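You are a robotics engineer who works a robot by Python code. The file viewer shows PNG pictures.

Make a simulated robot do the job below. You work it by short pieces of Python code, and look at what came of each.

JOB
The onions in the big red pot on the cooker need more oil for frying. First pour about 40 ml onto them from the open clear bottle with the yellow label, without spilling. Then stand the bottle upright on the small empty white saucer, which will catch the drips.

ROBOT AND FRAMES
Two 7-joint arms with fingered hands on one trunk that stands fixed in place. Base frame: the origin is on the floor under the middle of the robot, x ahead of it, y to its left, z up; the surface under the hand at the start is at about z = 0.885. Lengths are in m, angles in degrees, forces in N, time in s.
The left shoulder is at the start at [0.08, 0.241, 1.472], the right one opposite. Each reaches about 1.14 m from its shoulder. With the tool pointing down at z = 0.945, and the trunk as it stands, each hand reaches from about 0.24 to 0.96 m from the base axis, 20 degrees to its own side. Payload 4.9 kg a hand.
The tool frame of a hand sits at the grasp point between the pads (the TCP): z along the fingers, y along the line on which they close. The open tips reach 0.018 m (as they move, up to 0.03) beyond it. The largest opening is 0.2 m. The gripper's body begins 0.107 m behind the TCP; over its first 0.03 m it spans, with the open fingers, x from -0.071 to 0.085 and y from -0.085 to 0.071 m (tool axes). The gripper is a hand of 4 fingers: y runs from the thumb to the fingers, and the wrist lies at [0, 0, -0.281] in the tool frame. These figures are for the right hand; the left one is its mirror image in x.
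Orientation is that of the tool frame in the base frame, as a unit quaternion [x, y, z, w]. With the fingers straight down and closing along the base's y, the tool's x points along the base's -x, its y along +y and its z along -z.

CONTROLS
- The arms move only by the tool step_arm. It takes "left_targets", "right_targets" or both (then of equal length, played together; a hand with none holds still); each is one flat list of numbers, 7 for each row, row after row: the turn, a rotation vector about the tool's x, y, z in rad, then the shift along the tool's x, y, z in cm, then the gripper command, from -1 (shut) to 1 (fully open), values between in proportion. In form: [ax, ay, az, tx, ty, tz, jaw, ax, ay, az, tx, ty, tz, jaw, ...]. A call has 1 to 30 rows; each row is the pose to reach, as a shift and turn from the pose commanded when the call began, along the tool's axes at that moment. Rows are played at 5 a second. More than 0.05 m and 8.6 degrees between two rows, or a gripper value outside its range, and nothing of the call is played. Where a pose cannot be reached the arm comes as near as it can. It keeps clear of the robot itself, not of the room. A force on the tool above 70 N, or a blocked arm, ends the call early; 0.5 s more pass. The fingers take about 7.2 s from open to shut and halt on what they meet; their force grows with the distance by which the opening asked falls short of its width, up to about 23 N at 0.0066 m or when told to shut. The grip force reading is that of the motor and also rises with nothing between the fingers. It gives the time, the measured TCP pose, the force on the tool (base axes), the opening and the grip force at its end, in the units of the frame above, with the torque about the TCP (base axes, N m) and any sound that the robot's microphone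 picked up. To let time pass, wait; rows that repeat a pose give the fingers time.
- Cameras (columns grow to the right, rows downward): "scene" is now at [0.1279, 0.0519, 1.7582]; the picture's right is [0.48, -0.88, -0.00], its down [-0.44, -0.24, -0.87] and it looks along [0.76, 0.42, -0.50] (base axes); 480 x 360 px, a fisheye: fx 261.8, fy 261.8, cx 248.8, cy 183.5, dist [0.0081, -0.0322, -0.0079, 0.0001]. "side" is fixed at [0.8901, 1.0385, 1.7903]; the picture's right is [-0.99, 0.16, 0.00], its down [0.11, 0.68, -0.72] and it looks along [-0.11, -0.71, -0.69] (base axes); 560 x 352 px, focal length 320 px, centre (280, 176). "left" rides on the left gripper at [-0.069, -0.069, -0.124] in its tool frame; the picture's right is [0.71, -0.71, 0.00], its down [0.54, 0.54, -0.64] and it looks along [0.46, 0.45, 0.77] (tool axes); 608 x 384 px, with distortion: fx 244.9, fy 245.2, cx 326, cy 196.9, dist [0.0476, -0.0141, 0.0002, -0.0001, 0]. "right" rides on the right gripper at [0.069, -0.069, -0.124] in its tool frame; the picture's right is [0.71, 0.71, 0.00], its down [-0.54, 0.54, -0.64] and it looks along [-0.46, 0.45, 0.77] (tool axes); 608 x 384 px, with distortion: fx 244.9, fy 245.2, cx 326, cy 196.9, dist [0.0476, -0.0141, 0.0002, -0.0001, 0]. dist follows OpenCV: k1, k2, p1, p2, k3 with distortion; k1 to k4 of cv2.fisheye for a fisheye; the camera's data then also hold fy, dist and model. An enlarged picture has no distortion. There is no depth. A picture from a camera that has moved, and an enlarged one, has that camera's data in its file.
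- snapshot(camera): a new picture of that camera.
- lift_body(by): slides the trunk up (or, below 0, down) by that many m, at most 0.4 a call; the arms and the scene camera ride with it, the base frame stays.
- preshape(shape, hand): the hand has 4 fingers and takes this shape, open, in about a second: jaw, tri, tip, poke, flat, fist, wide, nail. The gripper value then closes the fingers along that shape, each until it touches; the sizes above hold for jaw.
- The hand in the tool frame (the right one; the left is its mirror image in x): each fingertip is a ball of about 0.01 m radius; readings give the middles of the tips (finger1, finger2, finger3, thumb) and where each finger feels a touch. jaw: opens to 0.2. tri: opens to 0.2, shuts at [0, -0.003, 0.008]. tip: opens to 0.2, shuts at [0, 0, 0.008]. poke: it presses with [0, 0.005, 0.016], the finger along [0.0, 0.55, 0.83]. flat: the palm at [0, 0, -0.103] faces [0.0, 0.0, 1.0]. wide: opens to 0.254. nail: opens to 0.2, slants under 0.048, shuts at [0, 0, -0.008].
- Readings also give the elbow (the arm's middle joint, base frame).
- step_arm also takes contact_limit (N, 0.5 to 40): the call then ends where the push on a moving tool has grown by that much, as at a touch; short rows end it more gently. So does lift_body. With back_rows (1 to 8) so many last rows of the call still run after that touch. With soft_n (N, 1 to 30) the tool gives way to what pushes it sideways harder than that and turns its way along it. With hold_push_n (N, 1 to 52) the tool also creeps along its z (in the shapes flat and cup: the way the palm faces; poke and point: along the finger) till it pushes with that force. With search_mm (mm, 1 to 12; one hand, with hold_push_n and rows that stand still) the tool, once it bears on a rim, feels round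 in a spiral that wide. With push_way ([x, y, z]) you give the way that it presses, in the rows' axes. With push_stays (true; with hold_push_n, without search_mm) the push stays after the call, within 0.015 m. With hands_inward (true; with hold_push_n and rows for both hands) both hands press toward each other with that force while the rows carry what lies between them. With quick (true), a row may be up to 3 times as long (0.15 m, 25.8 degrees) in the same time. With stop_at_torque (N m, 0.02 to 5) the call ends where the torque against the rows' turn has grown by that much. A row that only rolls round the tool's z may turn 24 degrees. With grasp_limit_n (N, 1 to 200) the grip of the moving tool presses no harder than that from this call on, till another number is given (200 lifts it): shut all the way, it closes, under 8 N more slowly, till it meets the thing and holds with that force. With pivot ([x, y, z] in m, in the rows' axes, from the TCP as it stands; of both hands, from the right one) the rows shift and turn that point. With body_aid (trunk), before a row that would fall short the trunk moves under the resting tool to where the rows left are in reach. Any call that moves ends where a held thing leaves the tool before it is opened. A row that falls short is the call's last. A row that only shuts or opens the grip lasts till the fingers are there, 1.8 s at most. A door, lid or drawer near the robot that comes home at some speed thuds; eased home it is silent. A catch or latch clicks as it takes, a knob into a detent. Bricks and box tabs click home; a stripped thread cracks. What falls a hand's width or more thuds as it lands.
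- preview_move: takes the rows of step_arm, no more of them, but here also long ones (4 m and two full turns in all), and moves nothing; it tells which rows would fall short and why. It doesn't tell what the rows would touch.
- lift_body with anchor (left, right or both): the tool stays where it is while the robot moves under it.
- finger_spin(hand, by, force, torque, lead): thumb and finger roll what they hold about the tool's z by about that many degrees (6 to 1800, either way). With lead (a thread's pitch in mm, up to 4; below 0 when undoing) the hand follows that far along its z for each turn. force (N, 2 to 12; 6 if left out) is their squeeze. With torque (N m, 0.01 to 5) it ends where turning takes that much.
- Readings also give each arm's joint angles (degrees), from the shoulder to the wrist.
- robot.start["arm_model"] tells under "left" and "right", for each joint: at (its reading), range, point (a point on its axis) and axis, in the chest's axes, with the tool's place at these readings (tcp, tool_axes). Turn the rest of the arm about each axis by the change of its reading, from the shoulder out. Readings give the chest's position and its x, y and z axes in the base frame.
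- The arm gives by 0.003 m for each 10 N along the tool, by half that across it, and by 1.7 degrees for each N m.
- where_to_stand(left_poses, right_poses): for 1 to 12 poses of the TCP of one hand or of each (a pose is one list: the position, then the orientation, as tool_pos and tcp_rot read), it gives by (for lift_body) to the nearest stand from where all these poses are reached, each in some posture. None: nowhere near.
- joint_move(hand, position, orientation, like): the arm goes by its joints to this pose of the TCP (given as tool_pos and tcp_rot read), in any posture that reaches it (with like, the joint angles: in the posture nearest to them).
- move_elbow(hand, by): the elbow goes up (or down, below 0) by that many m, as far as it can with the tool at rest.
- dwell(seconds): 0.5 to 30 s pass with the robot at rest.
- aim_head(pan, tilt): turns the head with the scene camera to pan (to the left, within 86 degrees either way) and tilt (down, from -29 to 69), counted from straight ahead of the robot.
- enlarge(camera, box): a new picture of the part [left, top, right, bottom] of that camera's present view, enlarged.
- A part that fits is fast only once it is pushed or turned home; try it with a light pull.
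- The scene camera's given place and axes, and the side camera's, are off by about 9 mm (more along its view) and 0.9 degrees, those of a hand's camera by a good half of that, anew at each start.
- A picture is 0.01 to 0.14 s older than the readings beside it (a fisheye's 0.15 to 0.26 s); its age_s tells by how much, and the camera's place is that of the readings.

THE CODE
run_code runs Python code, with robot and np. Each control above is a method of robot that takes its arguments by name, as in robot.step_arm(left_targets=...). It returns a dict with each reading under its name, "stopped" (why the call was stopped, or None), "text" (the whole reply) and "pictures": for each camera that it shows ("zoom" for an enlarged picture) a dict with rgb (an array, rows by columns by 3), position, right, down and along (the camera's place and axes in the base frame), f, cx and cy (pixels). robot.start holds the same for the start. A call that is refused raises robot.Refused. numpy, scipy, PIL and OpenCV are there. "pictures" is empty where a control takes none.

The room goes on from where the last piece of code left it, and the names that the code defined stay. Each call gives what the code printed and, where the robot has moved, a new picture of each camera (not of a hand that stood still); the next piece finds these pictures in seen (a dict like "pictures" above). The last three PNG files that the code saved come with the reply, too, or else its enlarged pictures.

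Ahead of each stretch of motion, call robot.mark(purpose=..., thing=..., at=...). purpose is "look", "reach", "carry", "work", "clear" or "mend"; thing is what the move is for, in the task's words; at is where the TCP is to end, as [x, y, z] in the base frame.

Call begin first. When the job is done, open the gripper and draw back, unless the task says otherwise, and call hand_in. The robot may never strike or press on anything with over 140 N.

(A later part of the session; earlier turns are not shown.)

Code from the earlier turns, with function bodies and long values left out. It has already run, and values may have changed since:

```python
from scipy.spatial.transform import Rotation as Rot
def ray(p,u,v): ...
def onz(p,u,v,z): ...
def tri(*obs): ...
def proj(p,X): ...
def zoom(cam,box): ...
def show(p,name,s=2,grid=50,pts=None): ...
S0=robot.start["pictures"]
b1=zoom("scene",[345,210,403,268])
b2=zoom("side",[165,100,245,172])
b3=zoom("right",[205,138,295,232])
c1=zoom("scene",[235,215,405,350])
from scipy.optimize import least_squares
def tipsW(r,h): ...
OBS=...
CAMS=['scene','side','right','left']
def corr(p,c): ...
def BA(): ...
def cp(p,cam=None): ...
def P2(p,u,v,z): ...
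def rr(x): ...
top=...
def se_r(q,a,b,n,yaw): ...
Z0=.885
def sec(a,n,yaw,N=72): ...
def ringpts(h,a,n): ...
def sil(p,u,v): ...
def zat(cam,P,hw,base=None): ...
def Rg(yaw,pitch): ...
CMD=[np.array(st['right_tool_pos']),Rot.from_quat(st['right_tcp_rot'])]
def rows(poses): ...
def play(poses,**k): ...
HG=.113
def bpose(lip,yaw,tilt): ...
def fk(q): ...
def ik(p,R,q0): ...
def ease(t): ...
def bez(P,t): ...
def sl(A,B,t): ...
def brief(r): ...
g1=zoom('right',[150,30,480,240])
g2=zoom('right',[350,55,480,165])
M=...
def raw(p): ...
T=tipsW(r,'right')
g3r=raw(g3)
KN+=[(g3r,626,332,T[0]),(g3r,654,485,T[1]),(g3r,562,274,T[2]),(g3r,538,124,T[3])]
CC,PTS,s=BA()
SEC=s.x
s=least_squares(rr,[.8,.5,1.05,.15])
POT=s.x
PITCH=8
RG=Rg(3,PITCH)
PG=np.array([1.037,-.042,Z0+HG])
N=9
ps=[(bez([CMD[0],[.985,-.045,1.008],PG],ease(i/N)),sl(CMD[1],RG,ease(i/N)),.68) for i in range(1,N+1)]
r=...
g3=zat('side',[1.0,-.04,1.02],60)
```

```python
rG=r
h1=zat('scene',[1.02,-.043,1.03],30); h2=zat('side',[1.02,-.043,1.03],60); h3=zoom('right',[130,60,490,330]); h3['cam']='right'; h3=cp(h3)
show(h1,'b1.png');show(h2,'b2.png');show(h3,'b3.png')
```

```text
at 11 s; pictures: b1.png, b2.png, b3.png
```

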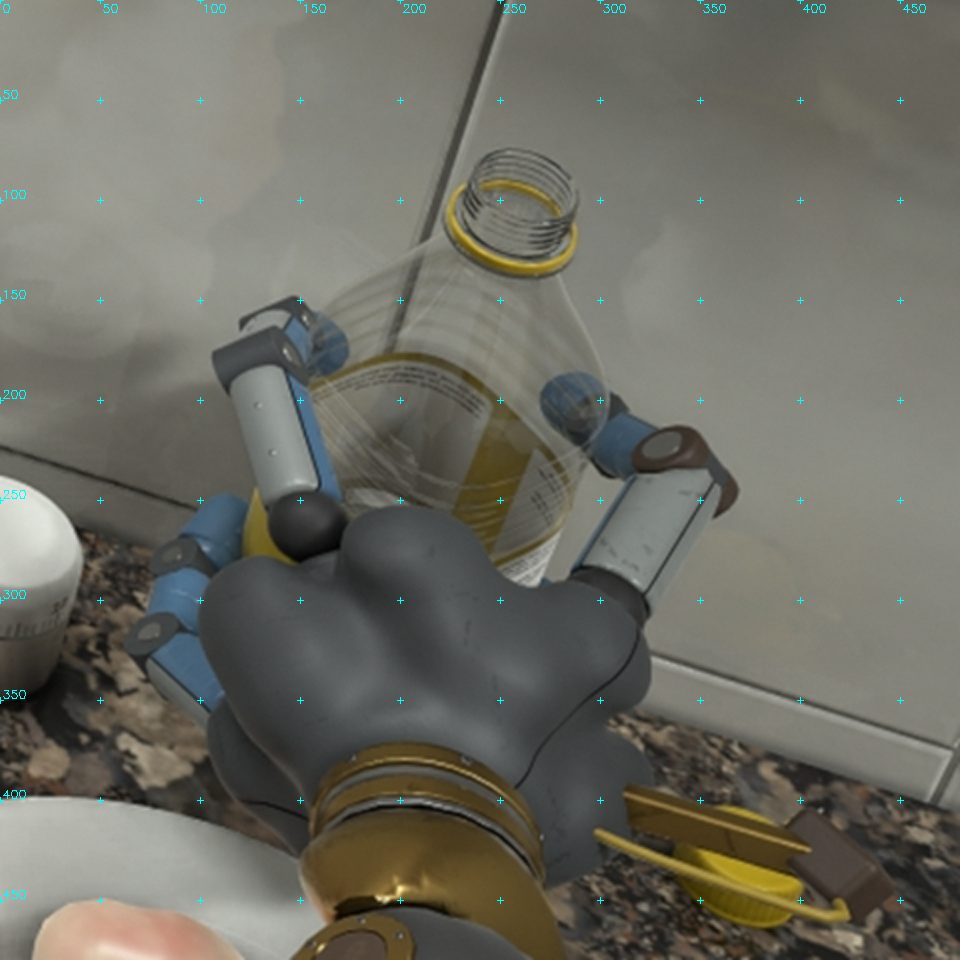

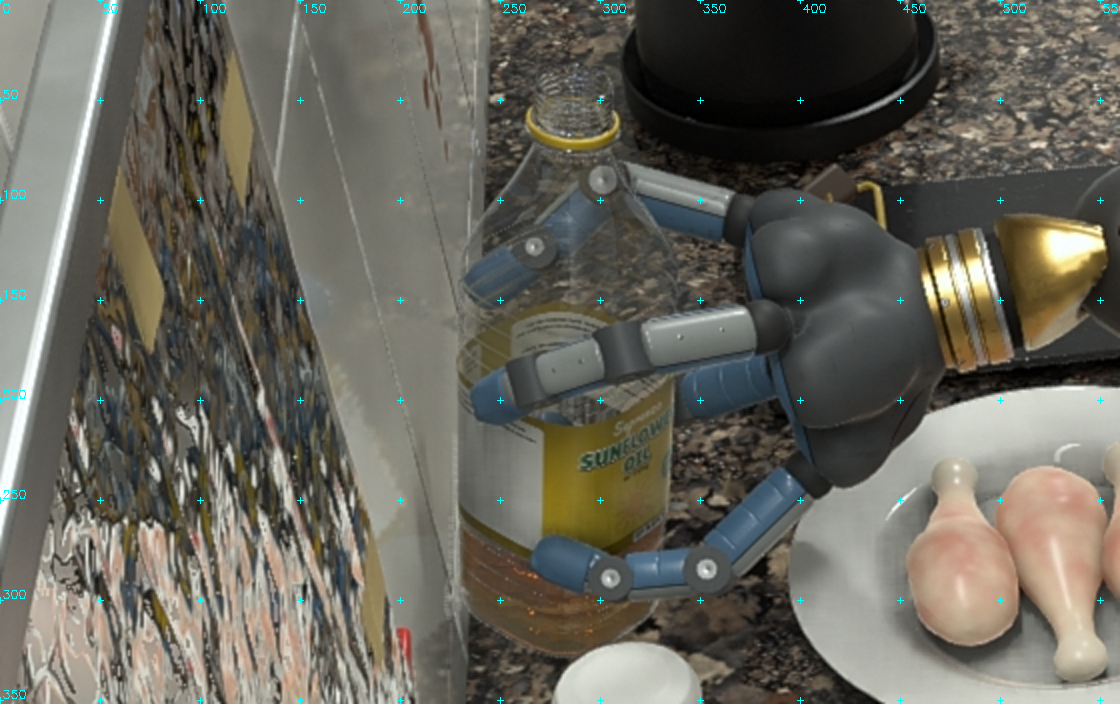

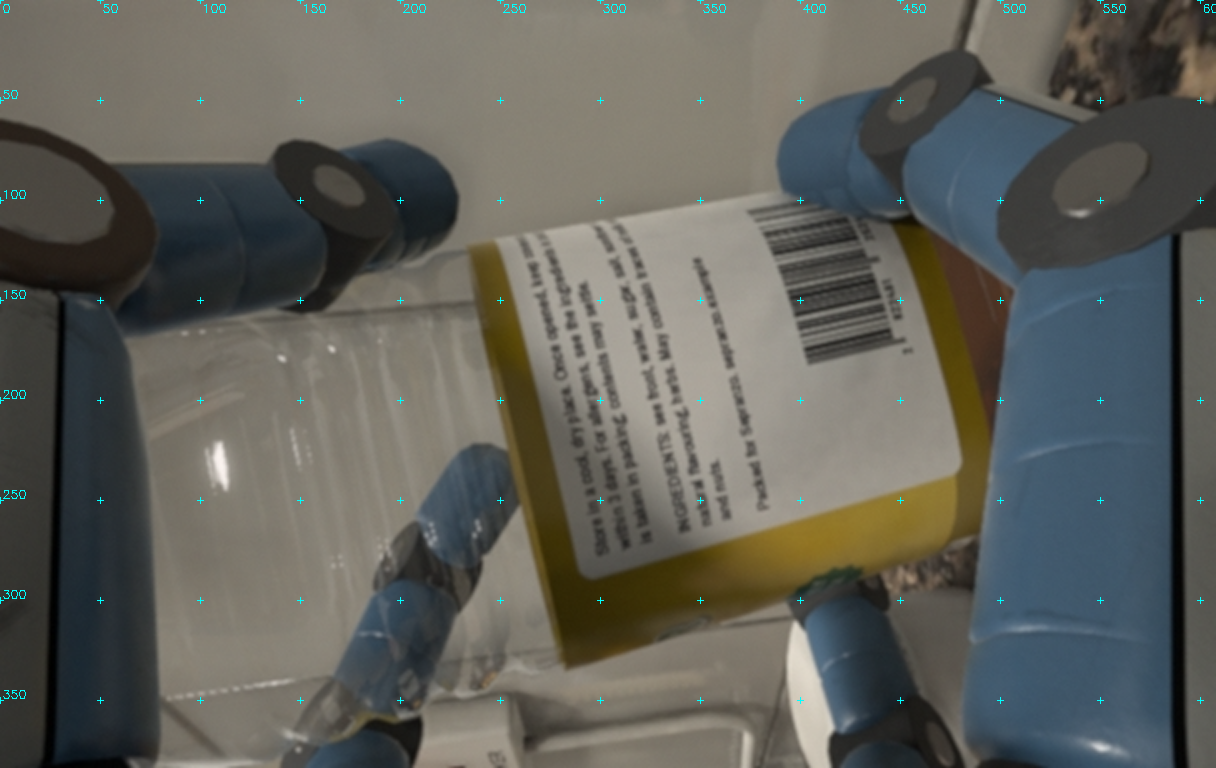

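```python
from scipy.optimize import brentq
O0=np.array([1.0312,-.043,Z0])
def onb(p,u,v):
    o,d=ray(cp(p),u/2-.25,v/2-.25); t1=((O0[:2]-o[:2])@d[:2])/(d[:2]@d[:2])
    t=brentq(lambda t:se_r((o+t*d)[:2]-O0[:2],*SEC[3:]),t1-.2,t1); return o+t*d-O0
F={'mouth':np.array([0,0,.2715]),'ring':np.array([0,0,.255]),'wc1':PTS['wc1']-O0,'wc2':PTS['wc2']-O0,'fam':PTS['fam']-O0,'wc3':onb(b2,492,446),'wc4':onb(b2,515,570),'sun':onb(b2,606,509)}
print(F,onb(b1,286,654))
def fitb(obs,x0):
    def res(x):
        R=Rot.from_rotvec(x[:3]);out=[]
        for p,u,v,n in obs:
            o,d=ray(p,u/2-.25,v/2-.25); w=x[3:]+R.apply(F[n])-o; out+=list(w-d*(w@d))
        return np.array(out)*1000
    s=least_squares(res,x0); print('res mm',np.round(np.linalg.norm(s.fun.reshape(-1,3),axis=1),1)); return Rot.from_rotvec(s.x[:3]),s.x[3:]
RB,OB=fitb([(h1,523,189,'mouth'),(h1,511,227,'ring'),(h2,575,88,'mouth'),(h2,573,123,'ring'),(h2,544,429,'wc3'),(h2,629,496,'sun'),(h3,582,582,'wc1'),(h3,965,471,'wc2')],np.r_[0,0,0,O0])
print(np.degrees(RB.as_rotvec()),OB,RB.apply([0,0,1]))
Rt=Rot.from_quat(rG['right_tcp_rot']);pt=np.array(rG['right_tool_pos'])
print('tips in bottle',RB.inv().apply(tipsW(rG,'right')-OB))
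print('touch in bottle',RB.inv().apply(pt+Rt.apply(rG['right_touch'])-OB))
def bmodel(R,O): return O+R.apply(np.vstack([np.c_[sec(a,n,SEC[6]),np.full(72,h)] for h,a,n in [(0.002,.038,2.7),(.058,.041,2.7),(.1358,.041,2.7),(.18,.041,2.7),(.255,.018,2),(.2715,.0155,2)]]))
M=bmodel(RB,OB);print(M.min(0),M.max(0))
show(h2,'b2.png',pts=M,grid=0);show(h3,'b3.png',pts=M,grid=0)
```

```text
{'mouth': array([0.    , 0.    , 0.2715]), 'ring': array([0.   , 0.   , 0.255]), 'wc1': array([-0.043 , -0.0136,  0.1319]), 'wc2': array([-0.0432, -0.0139,  0.0657]), 'fam': array([-0.0448,  0.0057,  0.0892]), 'wc3': array([0.008 , 0.0434, 0.1295]), 'wc4': array([0.0104, 0.0426, 0.0639]), 'sun': array([-0.0297,  0.0284,  0.0793])} [-0.0307  0.0273  0.0802]
res mm [0.1 0.7 0.3 0.5 0.6 2.5 2.7 2.3]
[ -2.3705 -11.0486  -2.2492] [ 1.0442 -0.0538  0.8917] [-0.1907  0.0449  0.9806]
tips in bottle [[ 0.012  -0.0376  0.0646]
 [ 0.0038  0.056   0.0687]
 [ 0.0285  0.0446  0.1439]
 [ 0.0363 -0.0349  0.1427]]
touch in bottle [[ 0.011  -0.0324  0.066 ]
 [ 0.0038  0.0487  0.0684]
 [ 0.0098  0.0464  0.1658]
 [ 0.0161 -0.0358  0.1547]]
[ 0.9658 -0.096   0.8856] [ 1.0846 -0.0009  1.1609]
at 11 s; pictures: b2.png, b3.png
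```

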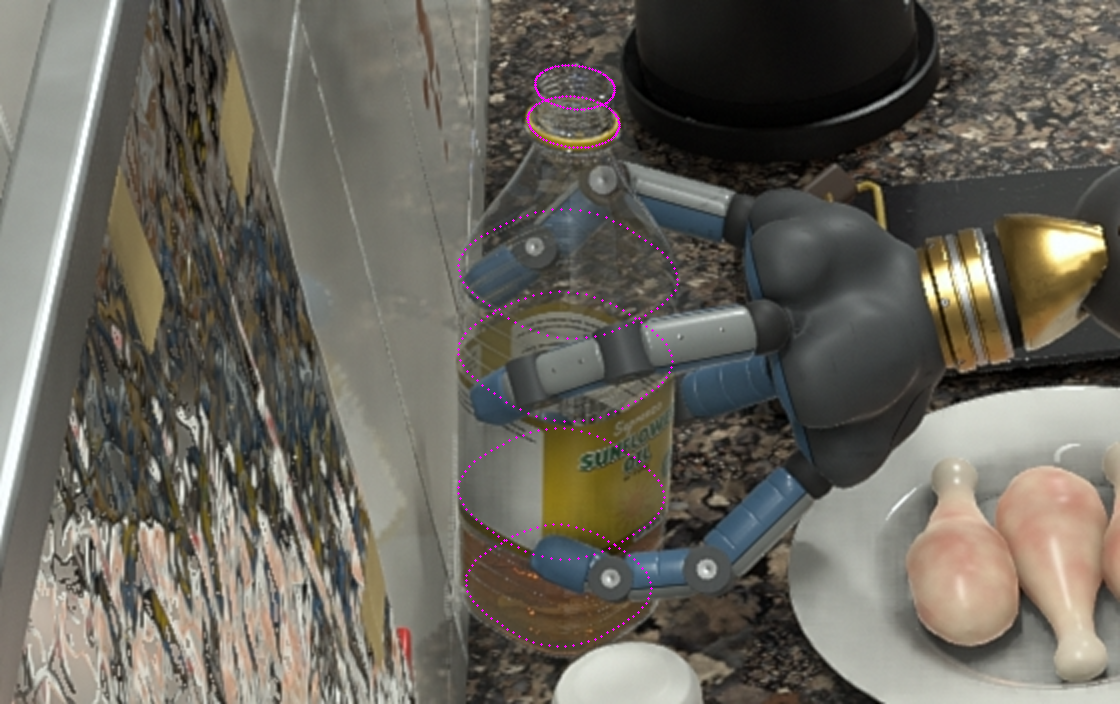

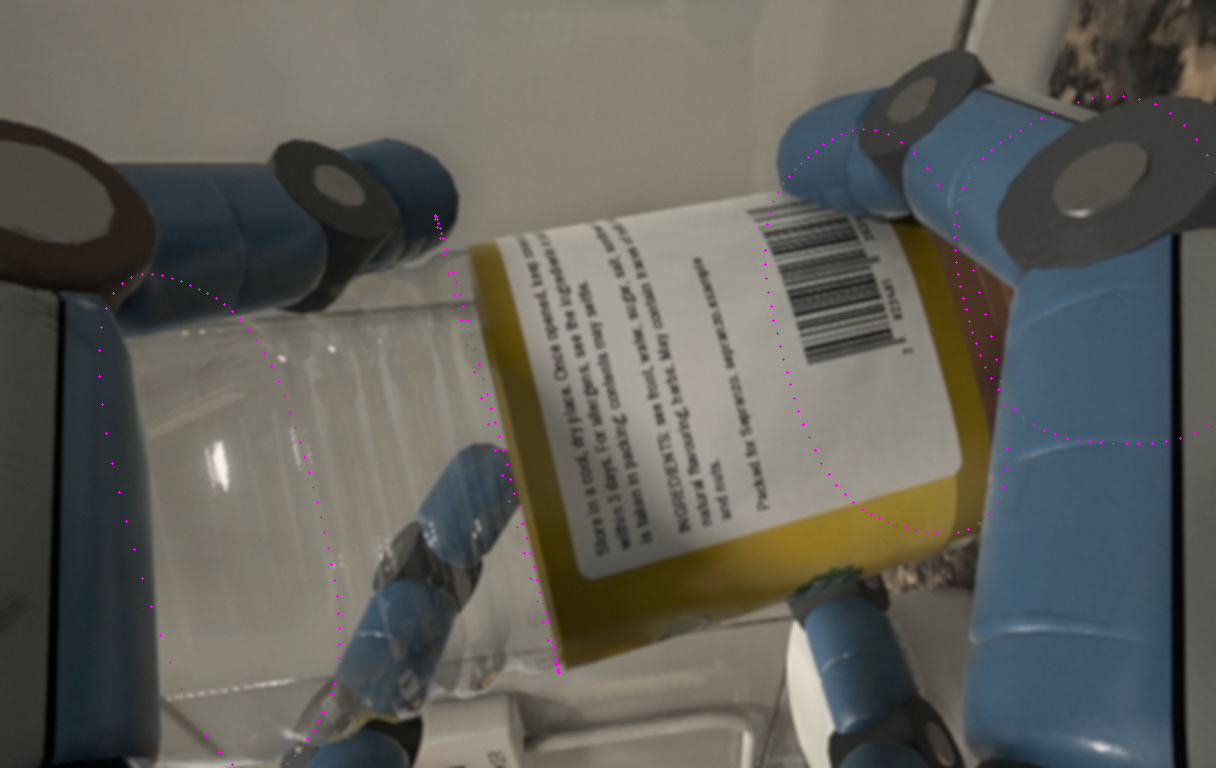

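```python
PITCH=19; N=9
PL=np.array([.995,-.03,1.075]); RL=Rg(7,PITCH)
ps=[(bez([CMD[0],[1.018,-.042,1.035],PL],ease(i/N)),sl(CMD[1],RL,ease(i/N)),-1) for i in range(1,N+1)]
robot.mark(purpose="carry",thing="open clear bottle with the yellow label",at=[.92,.33,1.2])
r=play(ps); brief(r)
def hcam(box=[130,60,490,330]):
    h=zoom('right',box); h['cam']='right'; return cp(h)
h1=zat('scene',PL+[0,0,.03],34); h2=zat('side',PL+[0,0,.02],66); h3=hcam()
show(h1,'b1.png');show(h2,'b2.png');show(h3,'b3.png')
```

```text
time_s: 14.0
right_tool_pos: [0.9921, -0.0331, 1.0755]
right_tcp_rot: [-0.356, 0.732, -0.188, 0.55]
right_wrist_force: [0.0, -0.5, -2.3]
right_torque: [0.01, -0.03, -0.01]
right_gripper_width: 0.1019
right_grasp_force: 15.1
right_shape: jaw
right_fingertips: [[0.0631, -0.003, 0.0066], [-0.0033, 0.0655, 0.0079], [-0.0539, 0.001, 0.0076], [0.0005, -0.0565, 0.0061]]
right_touch: [[0.0582, 0.002, 0.0067], [0.0019, 0.0611, 0.0077], [-0.0682, -0.0058, -0.0188], [-0.006, -0.0594, -0.0178]]
right_joint angles: [18.9, 81.4, -120.1, 75.4, -3.5, -48.5, -19.2]
right_elbow: [0.5055, -0.3479, 1.3828]
right joints allow a turn about the tool's z of: [360.0, -180.0]
trunk travel left (down, up): [-0.49, 0.35]
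chest position: [0.0082, 0.0022, 1.4732]
chest axes: [[1.0, 0.0, -0.0054], [0.0, 1.0, -0.0018], [0.0054, 0.0018, 1.0]]
head pan, tilt: [28.8, 29.6]
at 14 s; pictures: scene, right, side, b1.png, b2.png, b3.png
```

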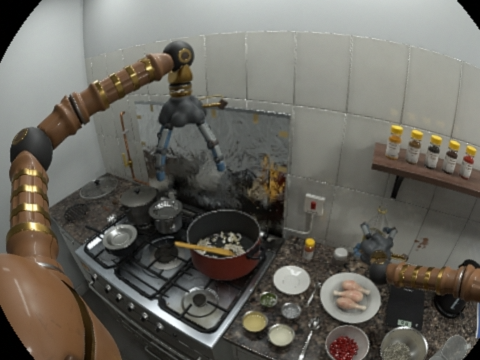

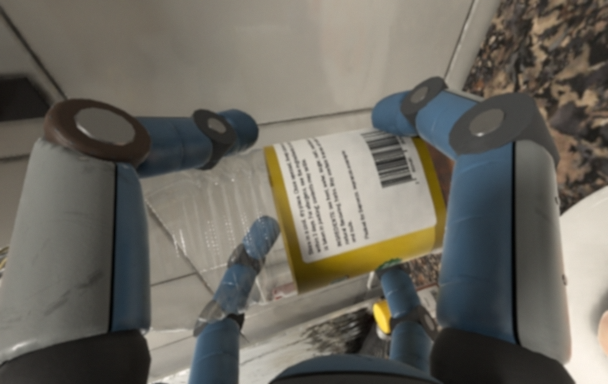

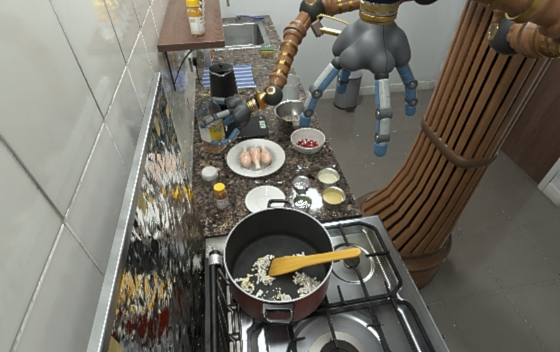

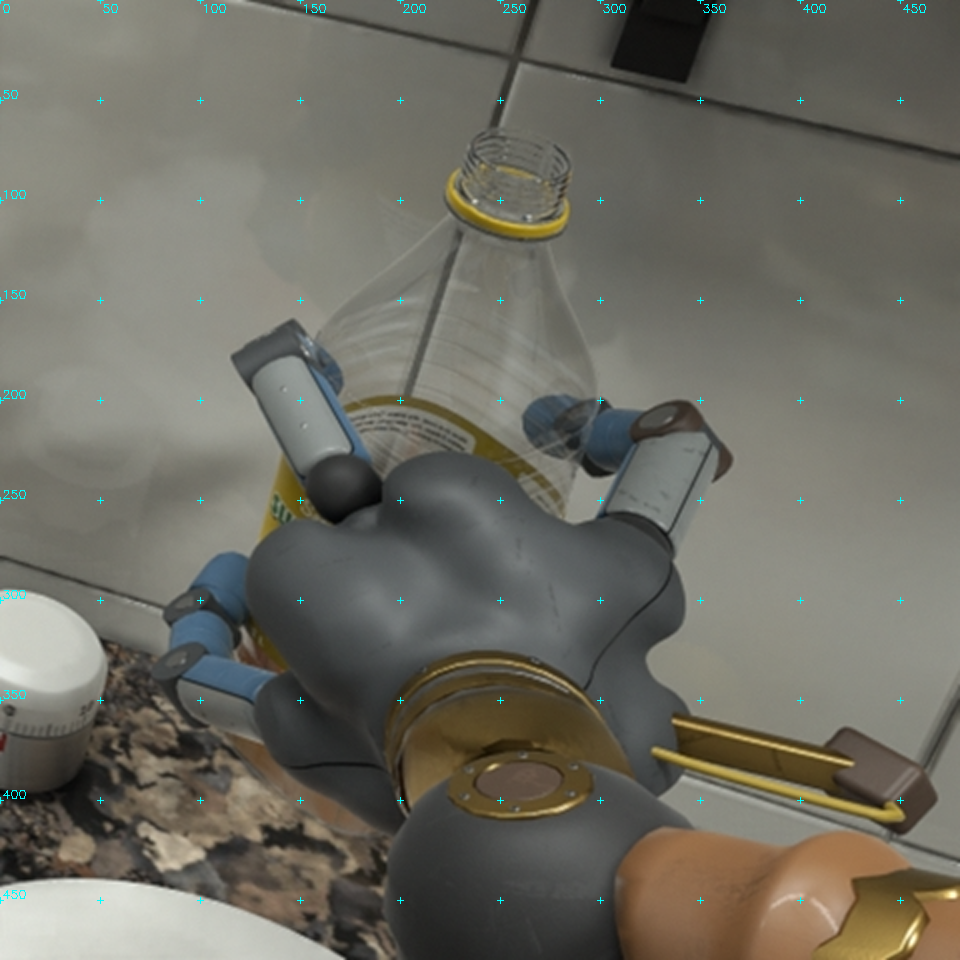

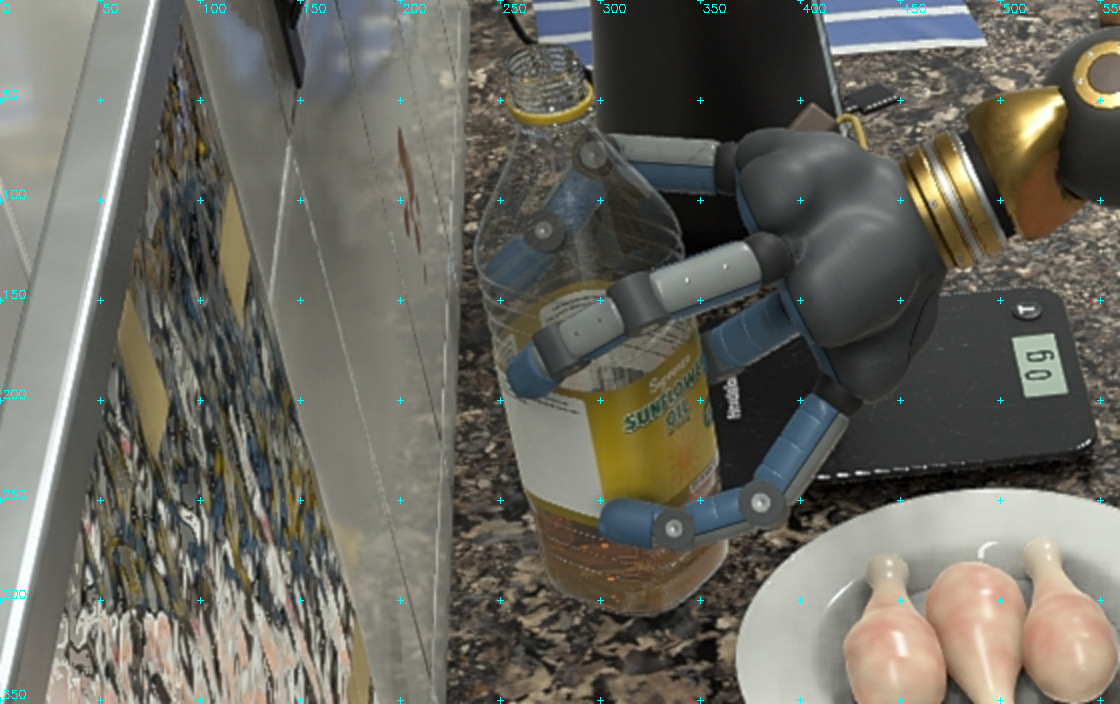

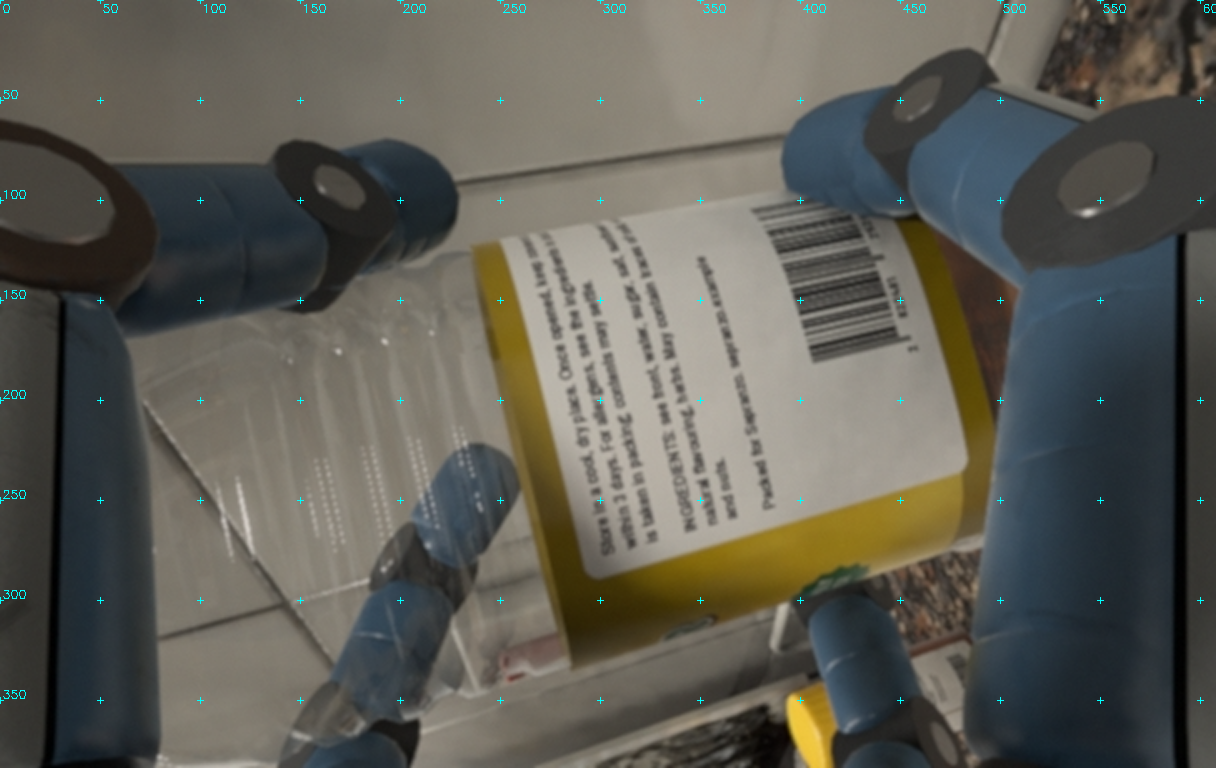

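```python
rL=r; hL=(h1,h2,h3)
W=[]
for i in range(3):
    r=robot.dwell(seconds=2); W.append(r['right_mean force']); print(r['time_s'],r['right_mean force'],r['right_wrist_force'],r['right_torque'],r['right_tool_pos'],r['right_tcp_rot'],r.get('left_mean force'))
print(r['text'])
```

```text
16.0 [-0.05, -0.04, -2.92] [-0.1, 0.2, -3.4] [-0.01, -0.02, -0.01] [0.9921, -0.0333, 1.0755] [-0.355, 0.732, -0.189, 0.55] [-0.02, 0.08, 0.11]
18.0 [-0.06, 0.15, -2.69] [0.3, 0.2, -2.0] [0.02, -0.05, -0.01] [0.9921, -0.0333, 1.0755] [-0.355, 0.732, -0.189, 0.55] [0.05, 0.04, 0.05]
20.0 [-0.12, 0.08, -3.03] [0.9, -0.1, -3.8] [0.0, -0.04, 0.0] [0.9921, -0.0333, 1.0755] [-0.355, 0.732, -0.188, 0.551] [0.02, 0.09, 0.06]
time_s: 20.0
left_tool_pos: [0.6427, 0.5266, 1.4448]
left_tcp_rot: [0.0, 1.0, -0.001, -0.001]
left_wrist_force: [-0.3, -0.5, -0.4]
left_mean force: [0.02, 0.09, 0.06]
left_torque: [0.04, -0.02, 0.01]
left_gripper_width: 0.2
left_grasp_force: 0.0
left_shape: jaw
left_fingertips: [[-0.1105, 0.0003, 0.0081], [-0.0002, 0.11, 0.0086], [0.11, 0.0004, 0.0073], [-0.0004, -0.1104, 0.0077]]
left_joint angles: [71.6, 105.9, -73.8, 88.8, -73.9, 105.7, -68.2]
left_elbow: [0.2525, 0.6335, 1.6055]
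right_tool_pos: [0.9921, -0.0333, 1.0755]
right_tcp_rot: [-0.355, 0.732, -0.188, 0.551]
right_wrist_force: [0.9, -0.1, -3.8]
right_mean force: [-0.12, 0.08, -3.03]
right_torque: [0.0, -0.04, 0.0]
right_gripper_width: 0.102
right_grasp_force: 14.9
right_shape: jaw
right_fingertips: [[0.0631, -0.003, 0.0066], [-0.0033, 0.0655, 0.0079], [-0.0553, 0.0012, 0.0073], [0.0006, -0.0568, 0.0068]]
right_touch: [[0.0578, 0.0017, 0.0073], [0.0025, 0.0611, 0.0082], [-0.0685, -0.005, -0.0193], [-0.0062, -0.0607, -0.0181]]
right_joint angles: [18.9, 81.4, -120.1, 75.4, -3.5, -48.6, -19.1]
right_elbow: [0.5055, -0.3479, 1.3828]
trunk travel left (down, up): [-0.49, 0.35]
chest position: [0.0083, 0.0022, 1.4732]
chest axes: [[1.0, 0.0, -0.0054], [0.0, 1.0, -0.0018], [0.0054, 0.0018, 1.0]]
head pan, tilt: [28.8, 29.6]
at 20 s; pictures: scene, side
```

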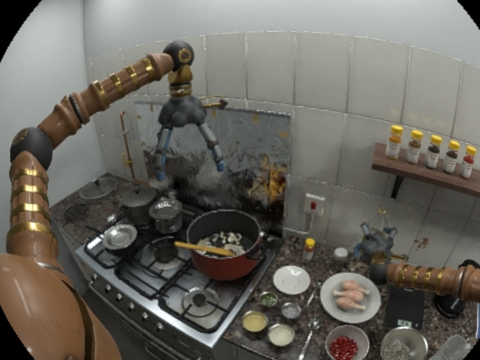

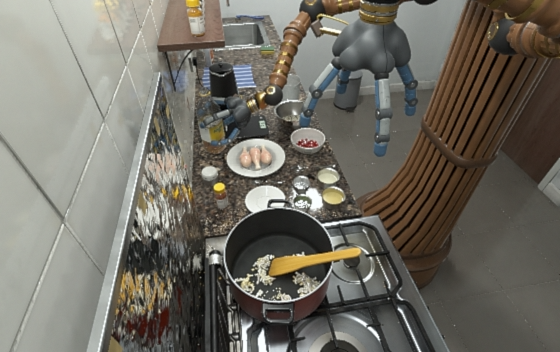

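```python
h1,h2,h3=hL
Rt=Rot.from_quat(rL['right_tcp_rot']);pt=np.array(rL['right_tool_pos'])
obs=[(h1,518,160,'mouth'),(h1,508,202,'ring'),(h2,545,66,'mouth'),(h2,550,100,'ring'),(h2,583,403,'wc3'),(h2,599,517,'wc4'),(h2,683,464,'sun')]
TT=pt+Rt.apply((np.array(rL['right_touch'])+np.array(r['right_touch']))/2)
def res(x):
    R=Rot.from_rotvec(x[:3]);out=[]
    for p,u,v,n in obs+[(h3,589,582,'wc1'),(h3,971,470,'wc2')]:
        o,d=ray(p,u/2-.25,v/2-.25)
        if p is h3: o=o+x[6:9]+x[9:12]
        w=x[3:6]+R.apply(F[n])-o; out+=list((w-d*(w@d))*(2 if p is h3 else 1))
    t=R.inv().apply(TT+x[9:12]-x[3:6]); out+=list(np.hypot(t[:,0],t[:,1])-.0412)
    out+=list(x[6:12]/3)
    return np.array(out)*1000
s=least_squares(res,np.r_[0,0,0,pt-[0,0,.11],np.zeros(6)]); print(np.round(s.fun,1)); print(np.degrees(s.x[:3]),s.x[3:])
RB=Rot.from_rotvec(s.x[:3]);OB=s.x[3:6]; print('axis',RB.apply([0,0,1]))
RBT=Rt.inv()*RB; OBT=Rt.inv().apply(OB-pt); print(RBT.apply([0,0,1]),OBT)
show(h2,'b2.png',pts=bmodel(RB,OB),grid=0)
# liquid model
def vox(sq):
    hs=[.002,.006,.18,.19,.2,.22,.239,.245,.2715]; rs=[.037,.04,.04,.0385,.0355,.026,.0155,.0138,.0138]
    g=np.arange(-.046,.046,.001)+.0005; z=np.arange(.002,.2715,.001)+.0005
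    X,Y,Z=np.meshgrid(g,g,z,indexing='ij'); rng=np.random.default_rng(0)
    X=X+rng.uniform(-.0005,.0005,X.shape);Y=Y+rng.uniform(-.0005,.0005,X.shape)
    n=np.interp(Z,[.18,.24],[2.7,2]) if sq else 2
    U=(X+Y)/2**.5;V=(X-Y)/2**.5
    m=(np.abs(U)**n+np.abs(V)**n)**(1/n)<np.interp(Z,hs,rs)
    return Y[m],Z[m]
for sq in (0,1):
    Y,Z=vox(sq); print('total',len(Y)/1000,'to .057',(Z<.057).sum()/1000)
    print([(t,round(((-(Y-.0138)*np.sin(np.radians(t))+(Z-.2715)*np.cos(np.radians(t)))<0).sum()/1000)) for t in range(80,99)])
```

```text
[-0.1 -0.3 -0.1 -0.1  0.3 -0.2  0.6 -0.3  0.8 -0.1 -0.1  0.3  0.4  0.2 -0.2 -0.6  0.5 -0.8  0.3 -0.1  0.2 -0.5  0.3  0.   0.5 -0.2  0.  -0.6 -0.1  0.7  1.1
 -0.5  0.3  0.3 -1.3 -0.2  0.3]
[-1.5061  0.3855 -0.0657] [ 0.9769 -0.036   0.9655 -0.0015  0.001   0.0009 -0.0039 -0.0007  0.001 ]
axis [0.0067 0.0263 0.9996]
[-0.6909 -0.6507 -0.3151] [0.0781 0.0761 0.0211]
total 1091.069 to .057 275.001
[(80, 769), (81, 725), (82, 680), (83, 633), (84, 585), (85, 536), (86, 487), (87, 439), (88, 390), (89, 343), (90, 296), (91, 251), (92, 208), (93, 168), (94, 130), (95, 97), (96, 70), (97, 51), (98, 37)]
total 1190.596 to .057 301.987
[(80, 835), (81, 790), (82, 742), (83, 692), (84, 640), (85, 587), (86, 534), (87, 481), (88, 428), (89, 377), (90, 327), (91, 280), (92, 235), (93, 193), (94, 156), (95, 122), (96, 92), (97, 69), (98, 51)]
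at 20 s; pictures: b2.png
```

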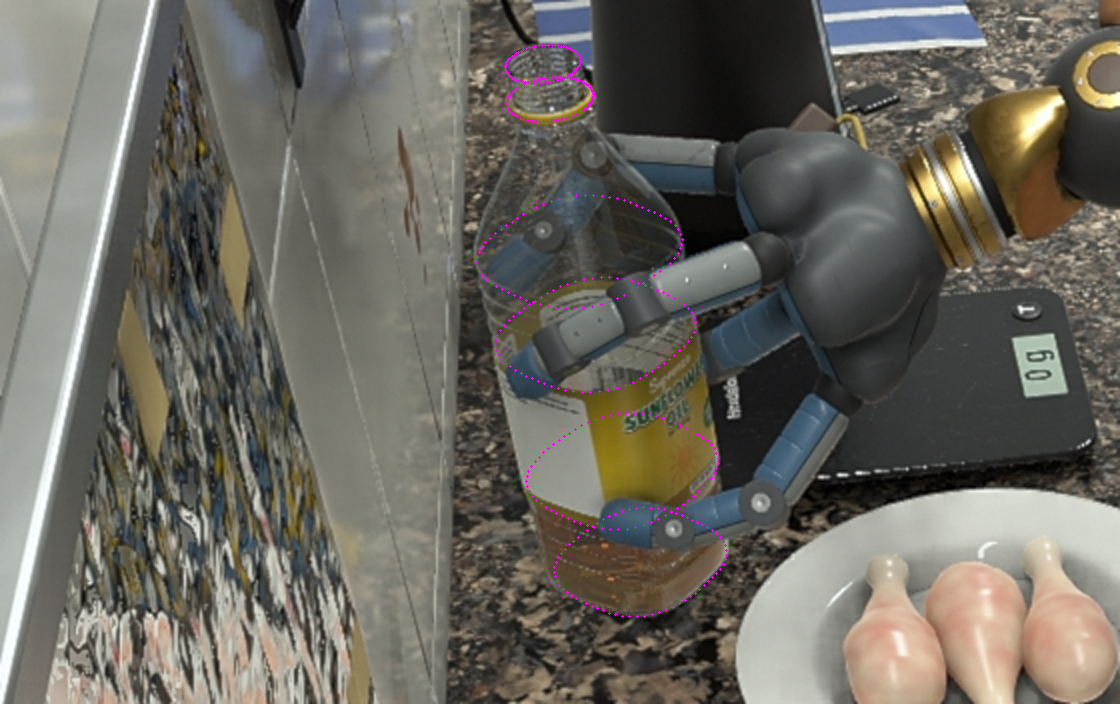

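```python
S0c={k:corr(S0[k],CC[k]) for k in S0}
print('switch',tri((cp(c1),335/2,31/2),(S0c['right'],329.5,269)))
RBT=RBT*Rot.from_euler('z',7,degrees=True)
LIP=np.array([0,.0145,.2715])
def Bw(yaw,tilt): return Rot.from_euler('z',yaw,degrees=True)*Rot.from_euler('x',-tilt,degrees=True)
def tool_from(pointB,pw,yaw,tilt):
    B=Bw(yaw,tilt); R=B*RBT.inv(); O=np.array(pw)-B.apply(pointB); return O-R.apply(OBT),R
def bottle_of(p,R): return R*RBT,np.array(p)+R.apply(OBT)
def bpts(p,R):
    B,O=bottle_of(p,R); return bmodel(B*Rot.from_euler('z',-7,degrees=True),O)
YW=24; LP=np.array([.864,.503,1.13])
pE,RE=tool_from(LIP,LP+[0,0,.03],YW,78); print(pE,tool_from(LIP,LP,YW,92)[0])
HP=np.array([[c*a,s_*a,z] for c,s_ in[(1,0),(0,1),(-1,0),(0,-1)] for a,z in[(.062,.007),(.075,-.017),(.088,-.06),(.056,-.12),(.056,-.15)]])
def clear(p,R):
    P=np.vstack([bpts(p,R),p+R.apply(HP)]); rad=np.r_[np.zeros(len(P)-len(HP)),np.full(len(HP),.018)]
    d=np.hypot(np.linalg.norm(P[:,:2]-POT[:2],axis=1)-POT[3],P[:,2]-POT[2])-rad
    return np.round([d.min(),(np.linalg.norm(P-PTS['jar'],axis=1)-rad).min()-.02,(P[:,0]+rad).max(),(P[:,2]-rad).min()],3)
N=28; ps=[]; q=np.array(r['right_joint angles'])
dR=(Bw(7,0)*RBT.inv()).inv()*CMD[1]
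for i in range(1,N+1):
    t=i/N; e=ease(min(1,t/.92)); tl=78*ease(max(0,(t-.25)/.75))
    R=Bw(7+(YW-7)*e,tl)*RBT.inv()*Rot.from_rotvec(dR.as_rotvec()*(1-e))
    p=bez([CMD[0],[.94,.04,1.17],[.92,.33,1.175],pE],e); ps.append((p,R,-1)); q=ik(p,R,q)
    B,O=bottle_of(p,R)
    if i%2==0: print(i,round(tl),p,O+B.apply(LIP),clear(p,R),np.round(q))
pp=tool_from(LIP,LP,YW,93); print(clear(*pp),np.round(ik(*pp,q)))
print(robot.preview_move(right_targets=rows(ps+[(*pp,-1)]))['text'])
```

```text
switch (array([1.0609, 0.2475, 1.1066]), [0.0002, 0.0002])
[0.9427 0.3615 1.1423] [0.9425 0.362  1.1519]
2 0 [ 0.9922 -0.0262  1.0798] [ 0.9771 -0.0072  1.2408] [0.359 0.165 1.036 0.971] [  18.   82. -120.   74.   -2.  -48.  -20.]
4 0 [ 0.9847 -0.0137  1.0924] [0.9693 0.0048 1.2534] [0.347 0.157 1.03  0.983] [  18.   83. -120.   76.   -1.  -49.  -20.]
6 0 [0.9743 0.0101 1.1092] [0.9584 0.028  1.2703] [0.324 0.144 1.02  1.   ] [  17.   84. -119.   79.    0.  -50.  -21.]
8 1 [0.9628 0.0471 1.1268] [0.946  0.0655 1.2877] [0.29  0.119 1.009 1.017] [  15.   85. -118.   80.    2.  -51.  -23.]
10 4 [0.9518 0.0965 1.1422] [0.932  0.1242 1.3014] [0.248 0.085 0.999 1.031] [  10.   87. -119.   79.    6.  -54.  -27.]
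12 11 [0.9428 0.154  1.1533] [0.9173 0.1986 1.3078] [0.201 0.056 0.99  1.039] [   3.   89. -120.   76.   10.  -56.  -33.]
14 20 [0.9367 0.2131 1.1593] [0.9028 0.279  1.3043] [0.154 0.042 0.983 1.043] [  -5.   89. -122.   70.   14.  -57.  -41.]
16 31 [0.9338 0.2667 1.1604] [0.8897 0.3548 1.2901] [0.115 0.048 0.978 1.046] [ -13.   88. -124.   61.   17.  -57.  -50.]
18 42 [0.9339 0.3092 1.1578] [0.879  0.4172 1.2666] [0.088 0.062 0.985 1.049] [ -21.   86. -127.   50.   20.  -56.  -60.]
20 53 [0.9361 0.3378 1.1529] [0.8715 0.4611 1.2374] [0.073 0.069 0.994 1.053] [ -28.   83. -129.   38.   21.  -53.  -70.]
22 63 [0.9392 0.3536 1.1476] [0.8671 0.4868 1.2074] [0.068 0.072 1.002 1.056] [ -34.   79. -131.   26.   22.  -49.  -79.]
24 71 [0.9418 0.3601 1.1436] [0.8652 0.4986 1.1819] [0.054 0.075 1.008 1.053] [ -40.   74. -131.   11.   22.  -44.  -88.]
26 76 [0.9427 0.3615 1.1423] [0.8643 0.5024 1.1656] [0.047 0.078 1.01  1.054] [ -40.   73. -133.   11.   21.  -44.  -91.]
28 78 [0.9427 0.3615 1.1423] [0.864 0.503 1.16 ] [0.043 0.08  1.011 1.054] [ -40.   73. -133.   11.   21.  -45.  -92.]
[0.031 0.11  1.011 1.073] [ -40.   73. -136.   11.   18.  -48. -102.]
right hand would fall short: row 27, 28, 29 (row 27: the arm is stretched; short by 0.004 m and 3.0 degrees; the last pose is in reach with the trunk moved by -0.05 m; with body_aid the robot looks for a place from which the rows are in reach)
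right fingertips at the last pose, as now bent (base frame): [[0.952, 0.32, 1.205], [0.954, 0.316, 1.109], [0.945, 0.398, 1.117], [0.944, 0.402, 1.196]]
at 20 s; pictures: scene, side
```

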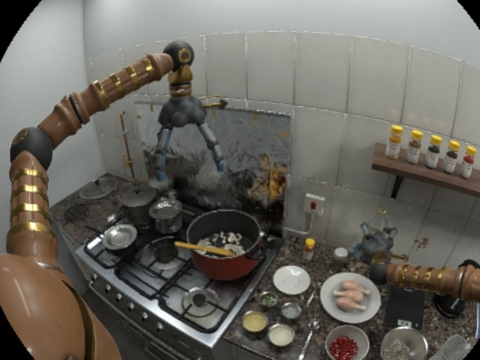

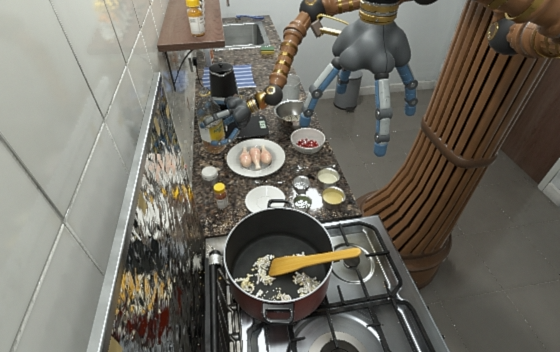

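```python
YW=27; LP=np.array([.862,.498,1.127])
pE,RE=tool_from(LIP,LP+[0,0,.03],YW,80)
robot.mark(purpose="carry",thing="open clear bottle with the yellow label",at=[float(v) for v in pE])
r=robot.lift_body(by=-.12,anchor="right"); brief(r); print(r['left_tool_pos'])
dp=np.array(r['right_tool_pos'])-np.array(rL['right_tool_pos']); print(dp)
N=30; ps=[]
for i in range(1,N+1):
    t=i/N; e=ease(min(1,t/.88)); tl=80*ease(max(0,(t-.2)/.8))
    R=Bw(7+(YW-7)*e,tl)*RBT.inv()*Rot.from_rotvec(dR.as_rotvec()*(1-e))
    ps.append((bez([CMD[0],[.94,.04,1.17],[.92,.33,1.175],pE],e),R,-1))
pp=tool_from(LIP,LP,YW,94); print(clear(*pp),clear(pE,RE))
pv=robot.preview_move(right_targets=rows(ps[1:]+[(*pp,-1)]))['text']; print(pv)
if pv.startswith('every') and np.linalg.norm(dp)<.008 and not r['stopped']:
    r=play(ps); brief(r)
```

```text
time_s: 22.4
right_tool_pos: [0.9924, -0.0332, 1.076]
right_tcp_rot: [-0.355, 0.732, -0.188, 0.551]
right_wrist_force: [0.1, -0.2, -3.1]
right_torque: [-0.01, -0.02, 0.0]
right_gripper_width: 0.102
right_grasp_force: 15.4
right_shape: jaw
right_fingertips: [[0.0631, -0.003, 0.0066], [-0.0033, 0.0655, 0.0079], [-0.0553, 0.0012, 0.0073], [0.0006, -0.0568, 0.0068]]
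right_touch: [[0.0582, 0.0021, 0.007], [0.0021, 0.0617, 0.0077], [-0.0677, -0.0048, -0.0191], [-0.0065, -0.0596, -0.0187]]
right_joint angles: [21.6, 92.8, -117.4, 84.9, 8.1, -50.4, -24.6]
right_elbow: [0.5096, -0.3733, 1.3549]
trunk travel left (down, up): [-0.37, 0.47]
chest position: [0.0068, 0.0029, 1.3524]
chest axes: [[1.0, 0.0, -0.0054], [0.0, 1.0, -0.0018], [0.0054, 0.0018, 1.0]]
head pan, tilt: [28.8, 29.6]
[0.6423, 0.5271, 1.3257]
[ 0.0003 -0.0001  0.0005]
[0.029 0.106 1.021 1.071] [0.041 0.085 1.021 1.058]
every row is in reach
right fingertips at the last pose, as now bent (base frame): [[0.957, 0.321, 1.203], [0.961, 0.315, 1.108], [0.947, 0.397, 1.114], [0.945, 0.402, 1.194]]
time_s: 29.4
right_tool_pos: [0.9469, 0.3586, 1.1466]
right_tcp_rot: [0.669, -0.293, 0.576, -0.368]
right_wrist_force: [0.6, 0.0, -2.5]
right_torque: [0.1, 0.01, 0.01]
right_gripper_width: 0.0857
right_grasp_force: 14.7
right_shape: jaw
right_fingertips: [[0.0554, -0.009, 0.0061], [-0.0111, 0.0588, 0.0074], [-0.0431, 0.0022, 0.0042], [-0.0001, -0.0432, 0.0057]]
right_touch: [[0.0498, -0.0038, 0.007], [-0.0071, 0.0531, 0.0073], [-0.0383, 0.0007, -0.0008], [-0.003, -0.0542, -0.0273]]
right_joint angles: [-24.0, 88.1, -120.6, 46.2, 10.6, -58.8, -98.8]
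right_elbow: [0.4736, -0.0274, 1.3186]
right joints allow a turn about the tool's z of: [310.0, -80.0]
trunk travel left (down, up): [-0.37, 0.47]
chest position: [0.0073, 0.0039, 1.3534]
chest axes: [[1.0, 0.0, -0.0052], [0.0, 1.0, -0.0037], [0.0052, 0.0037, 1.0]]
head pan, tilt: [28.8, 29.6]
at 30 s; pictures: scene, right, left, side
```

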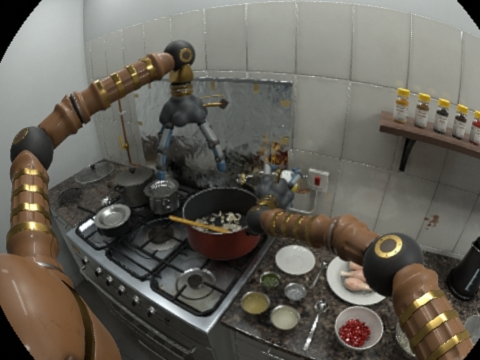

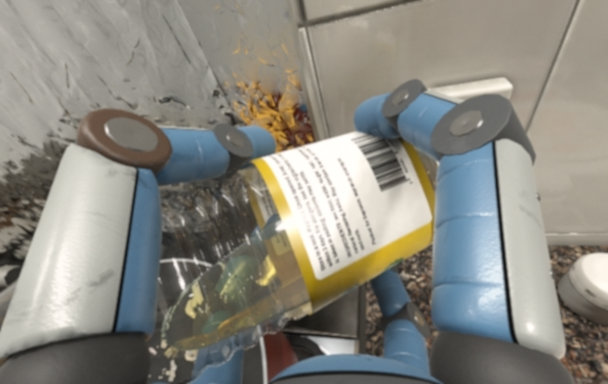

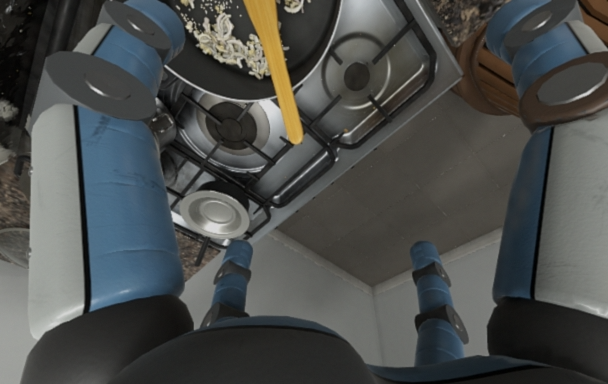

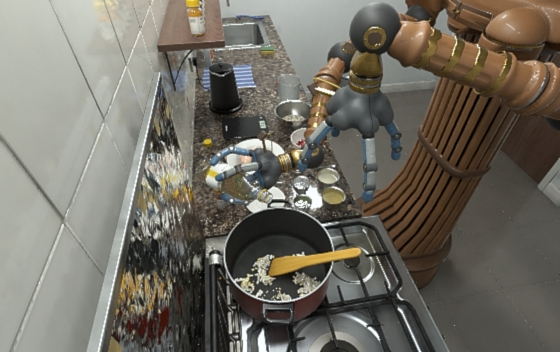

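```python
rP=r
P=np.array([.89,.41,1.15])
h1=zat('scene',P,45); h2=zat('side',P,55); h3=hcam([100,80,500,384])
show(h1,'b1.png');show(h2,'b2.png');show(h3,'b3.png')
print(robot.snapshot(camera='side')['text'])
```

```text
taken
at 30 s; pictures: b1.png, b2.png, b3.png
```

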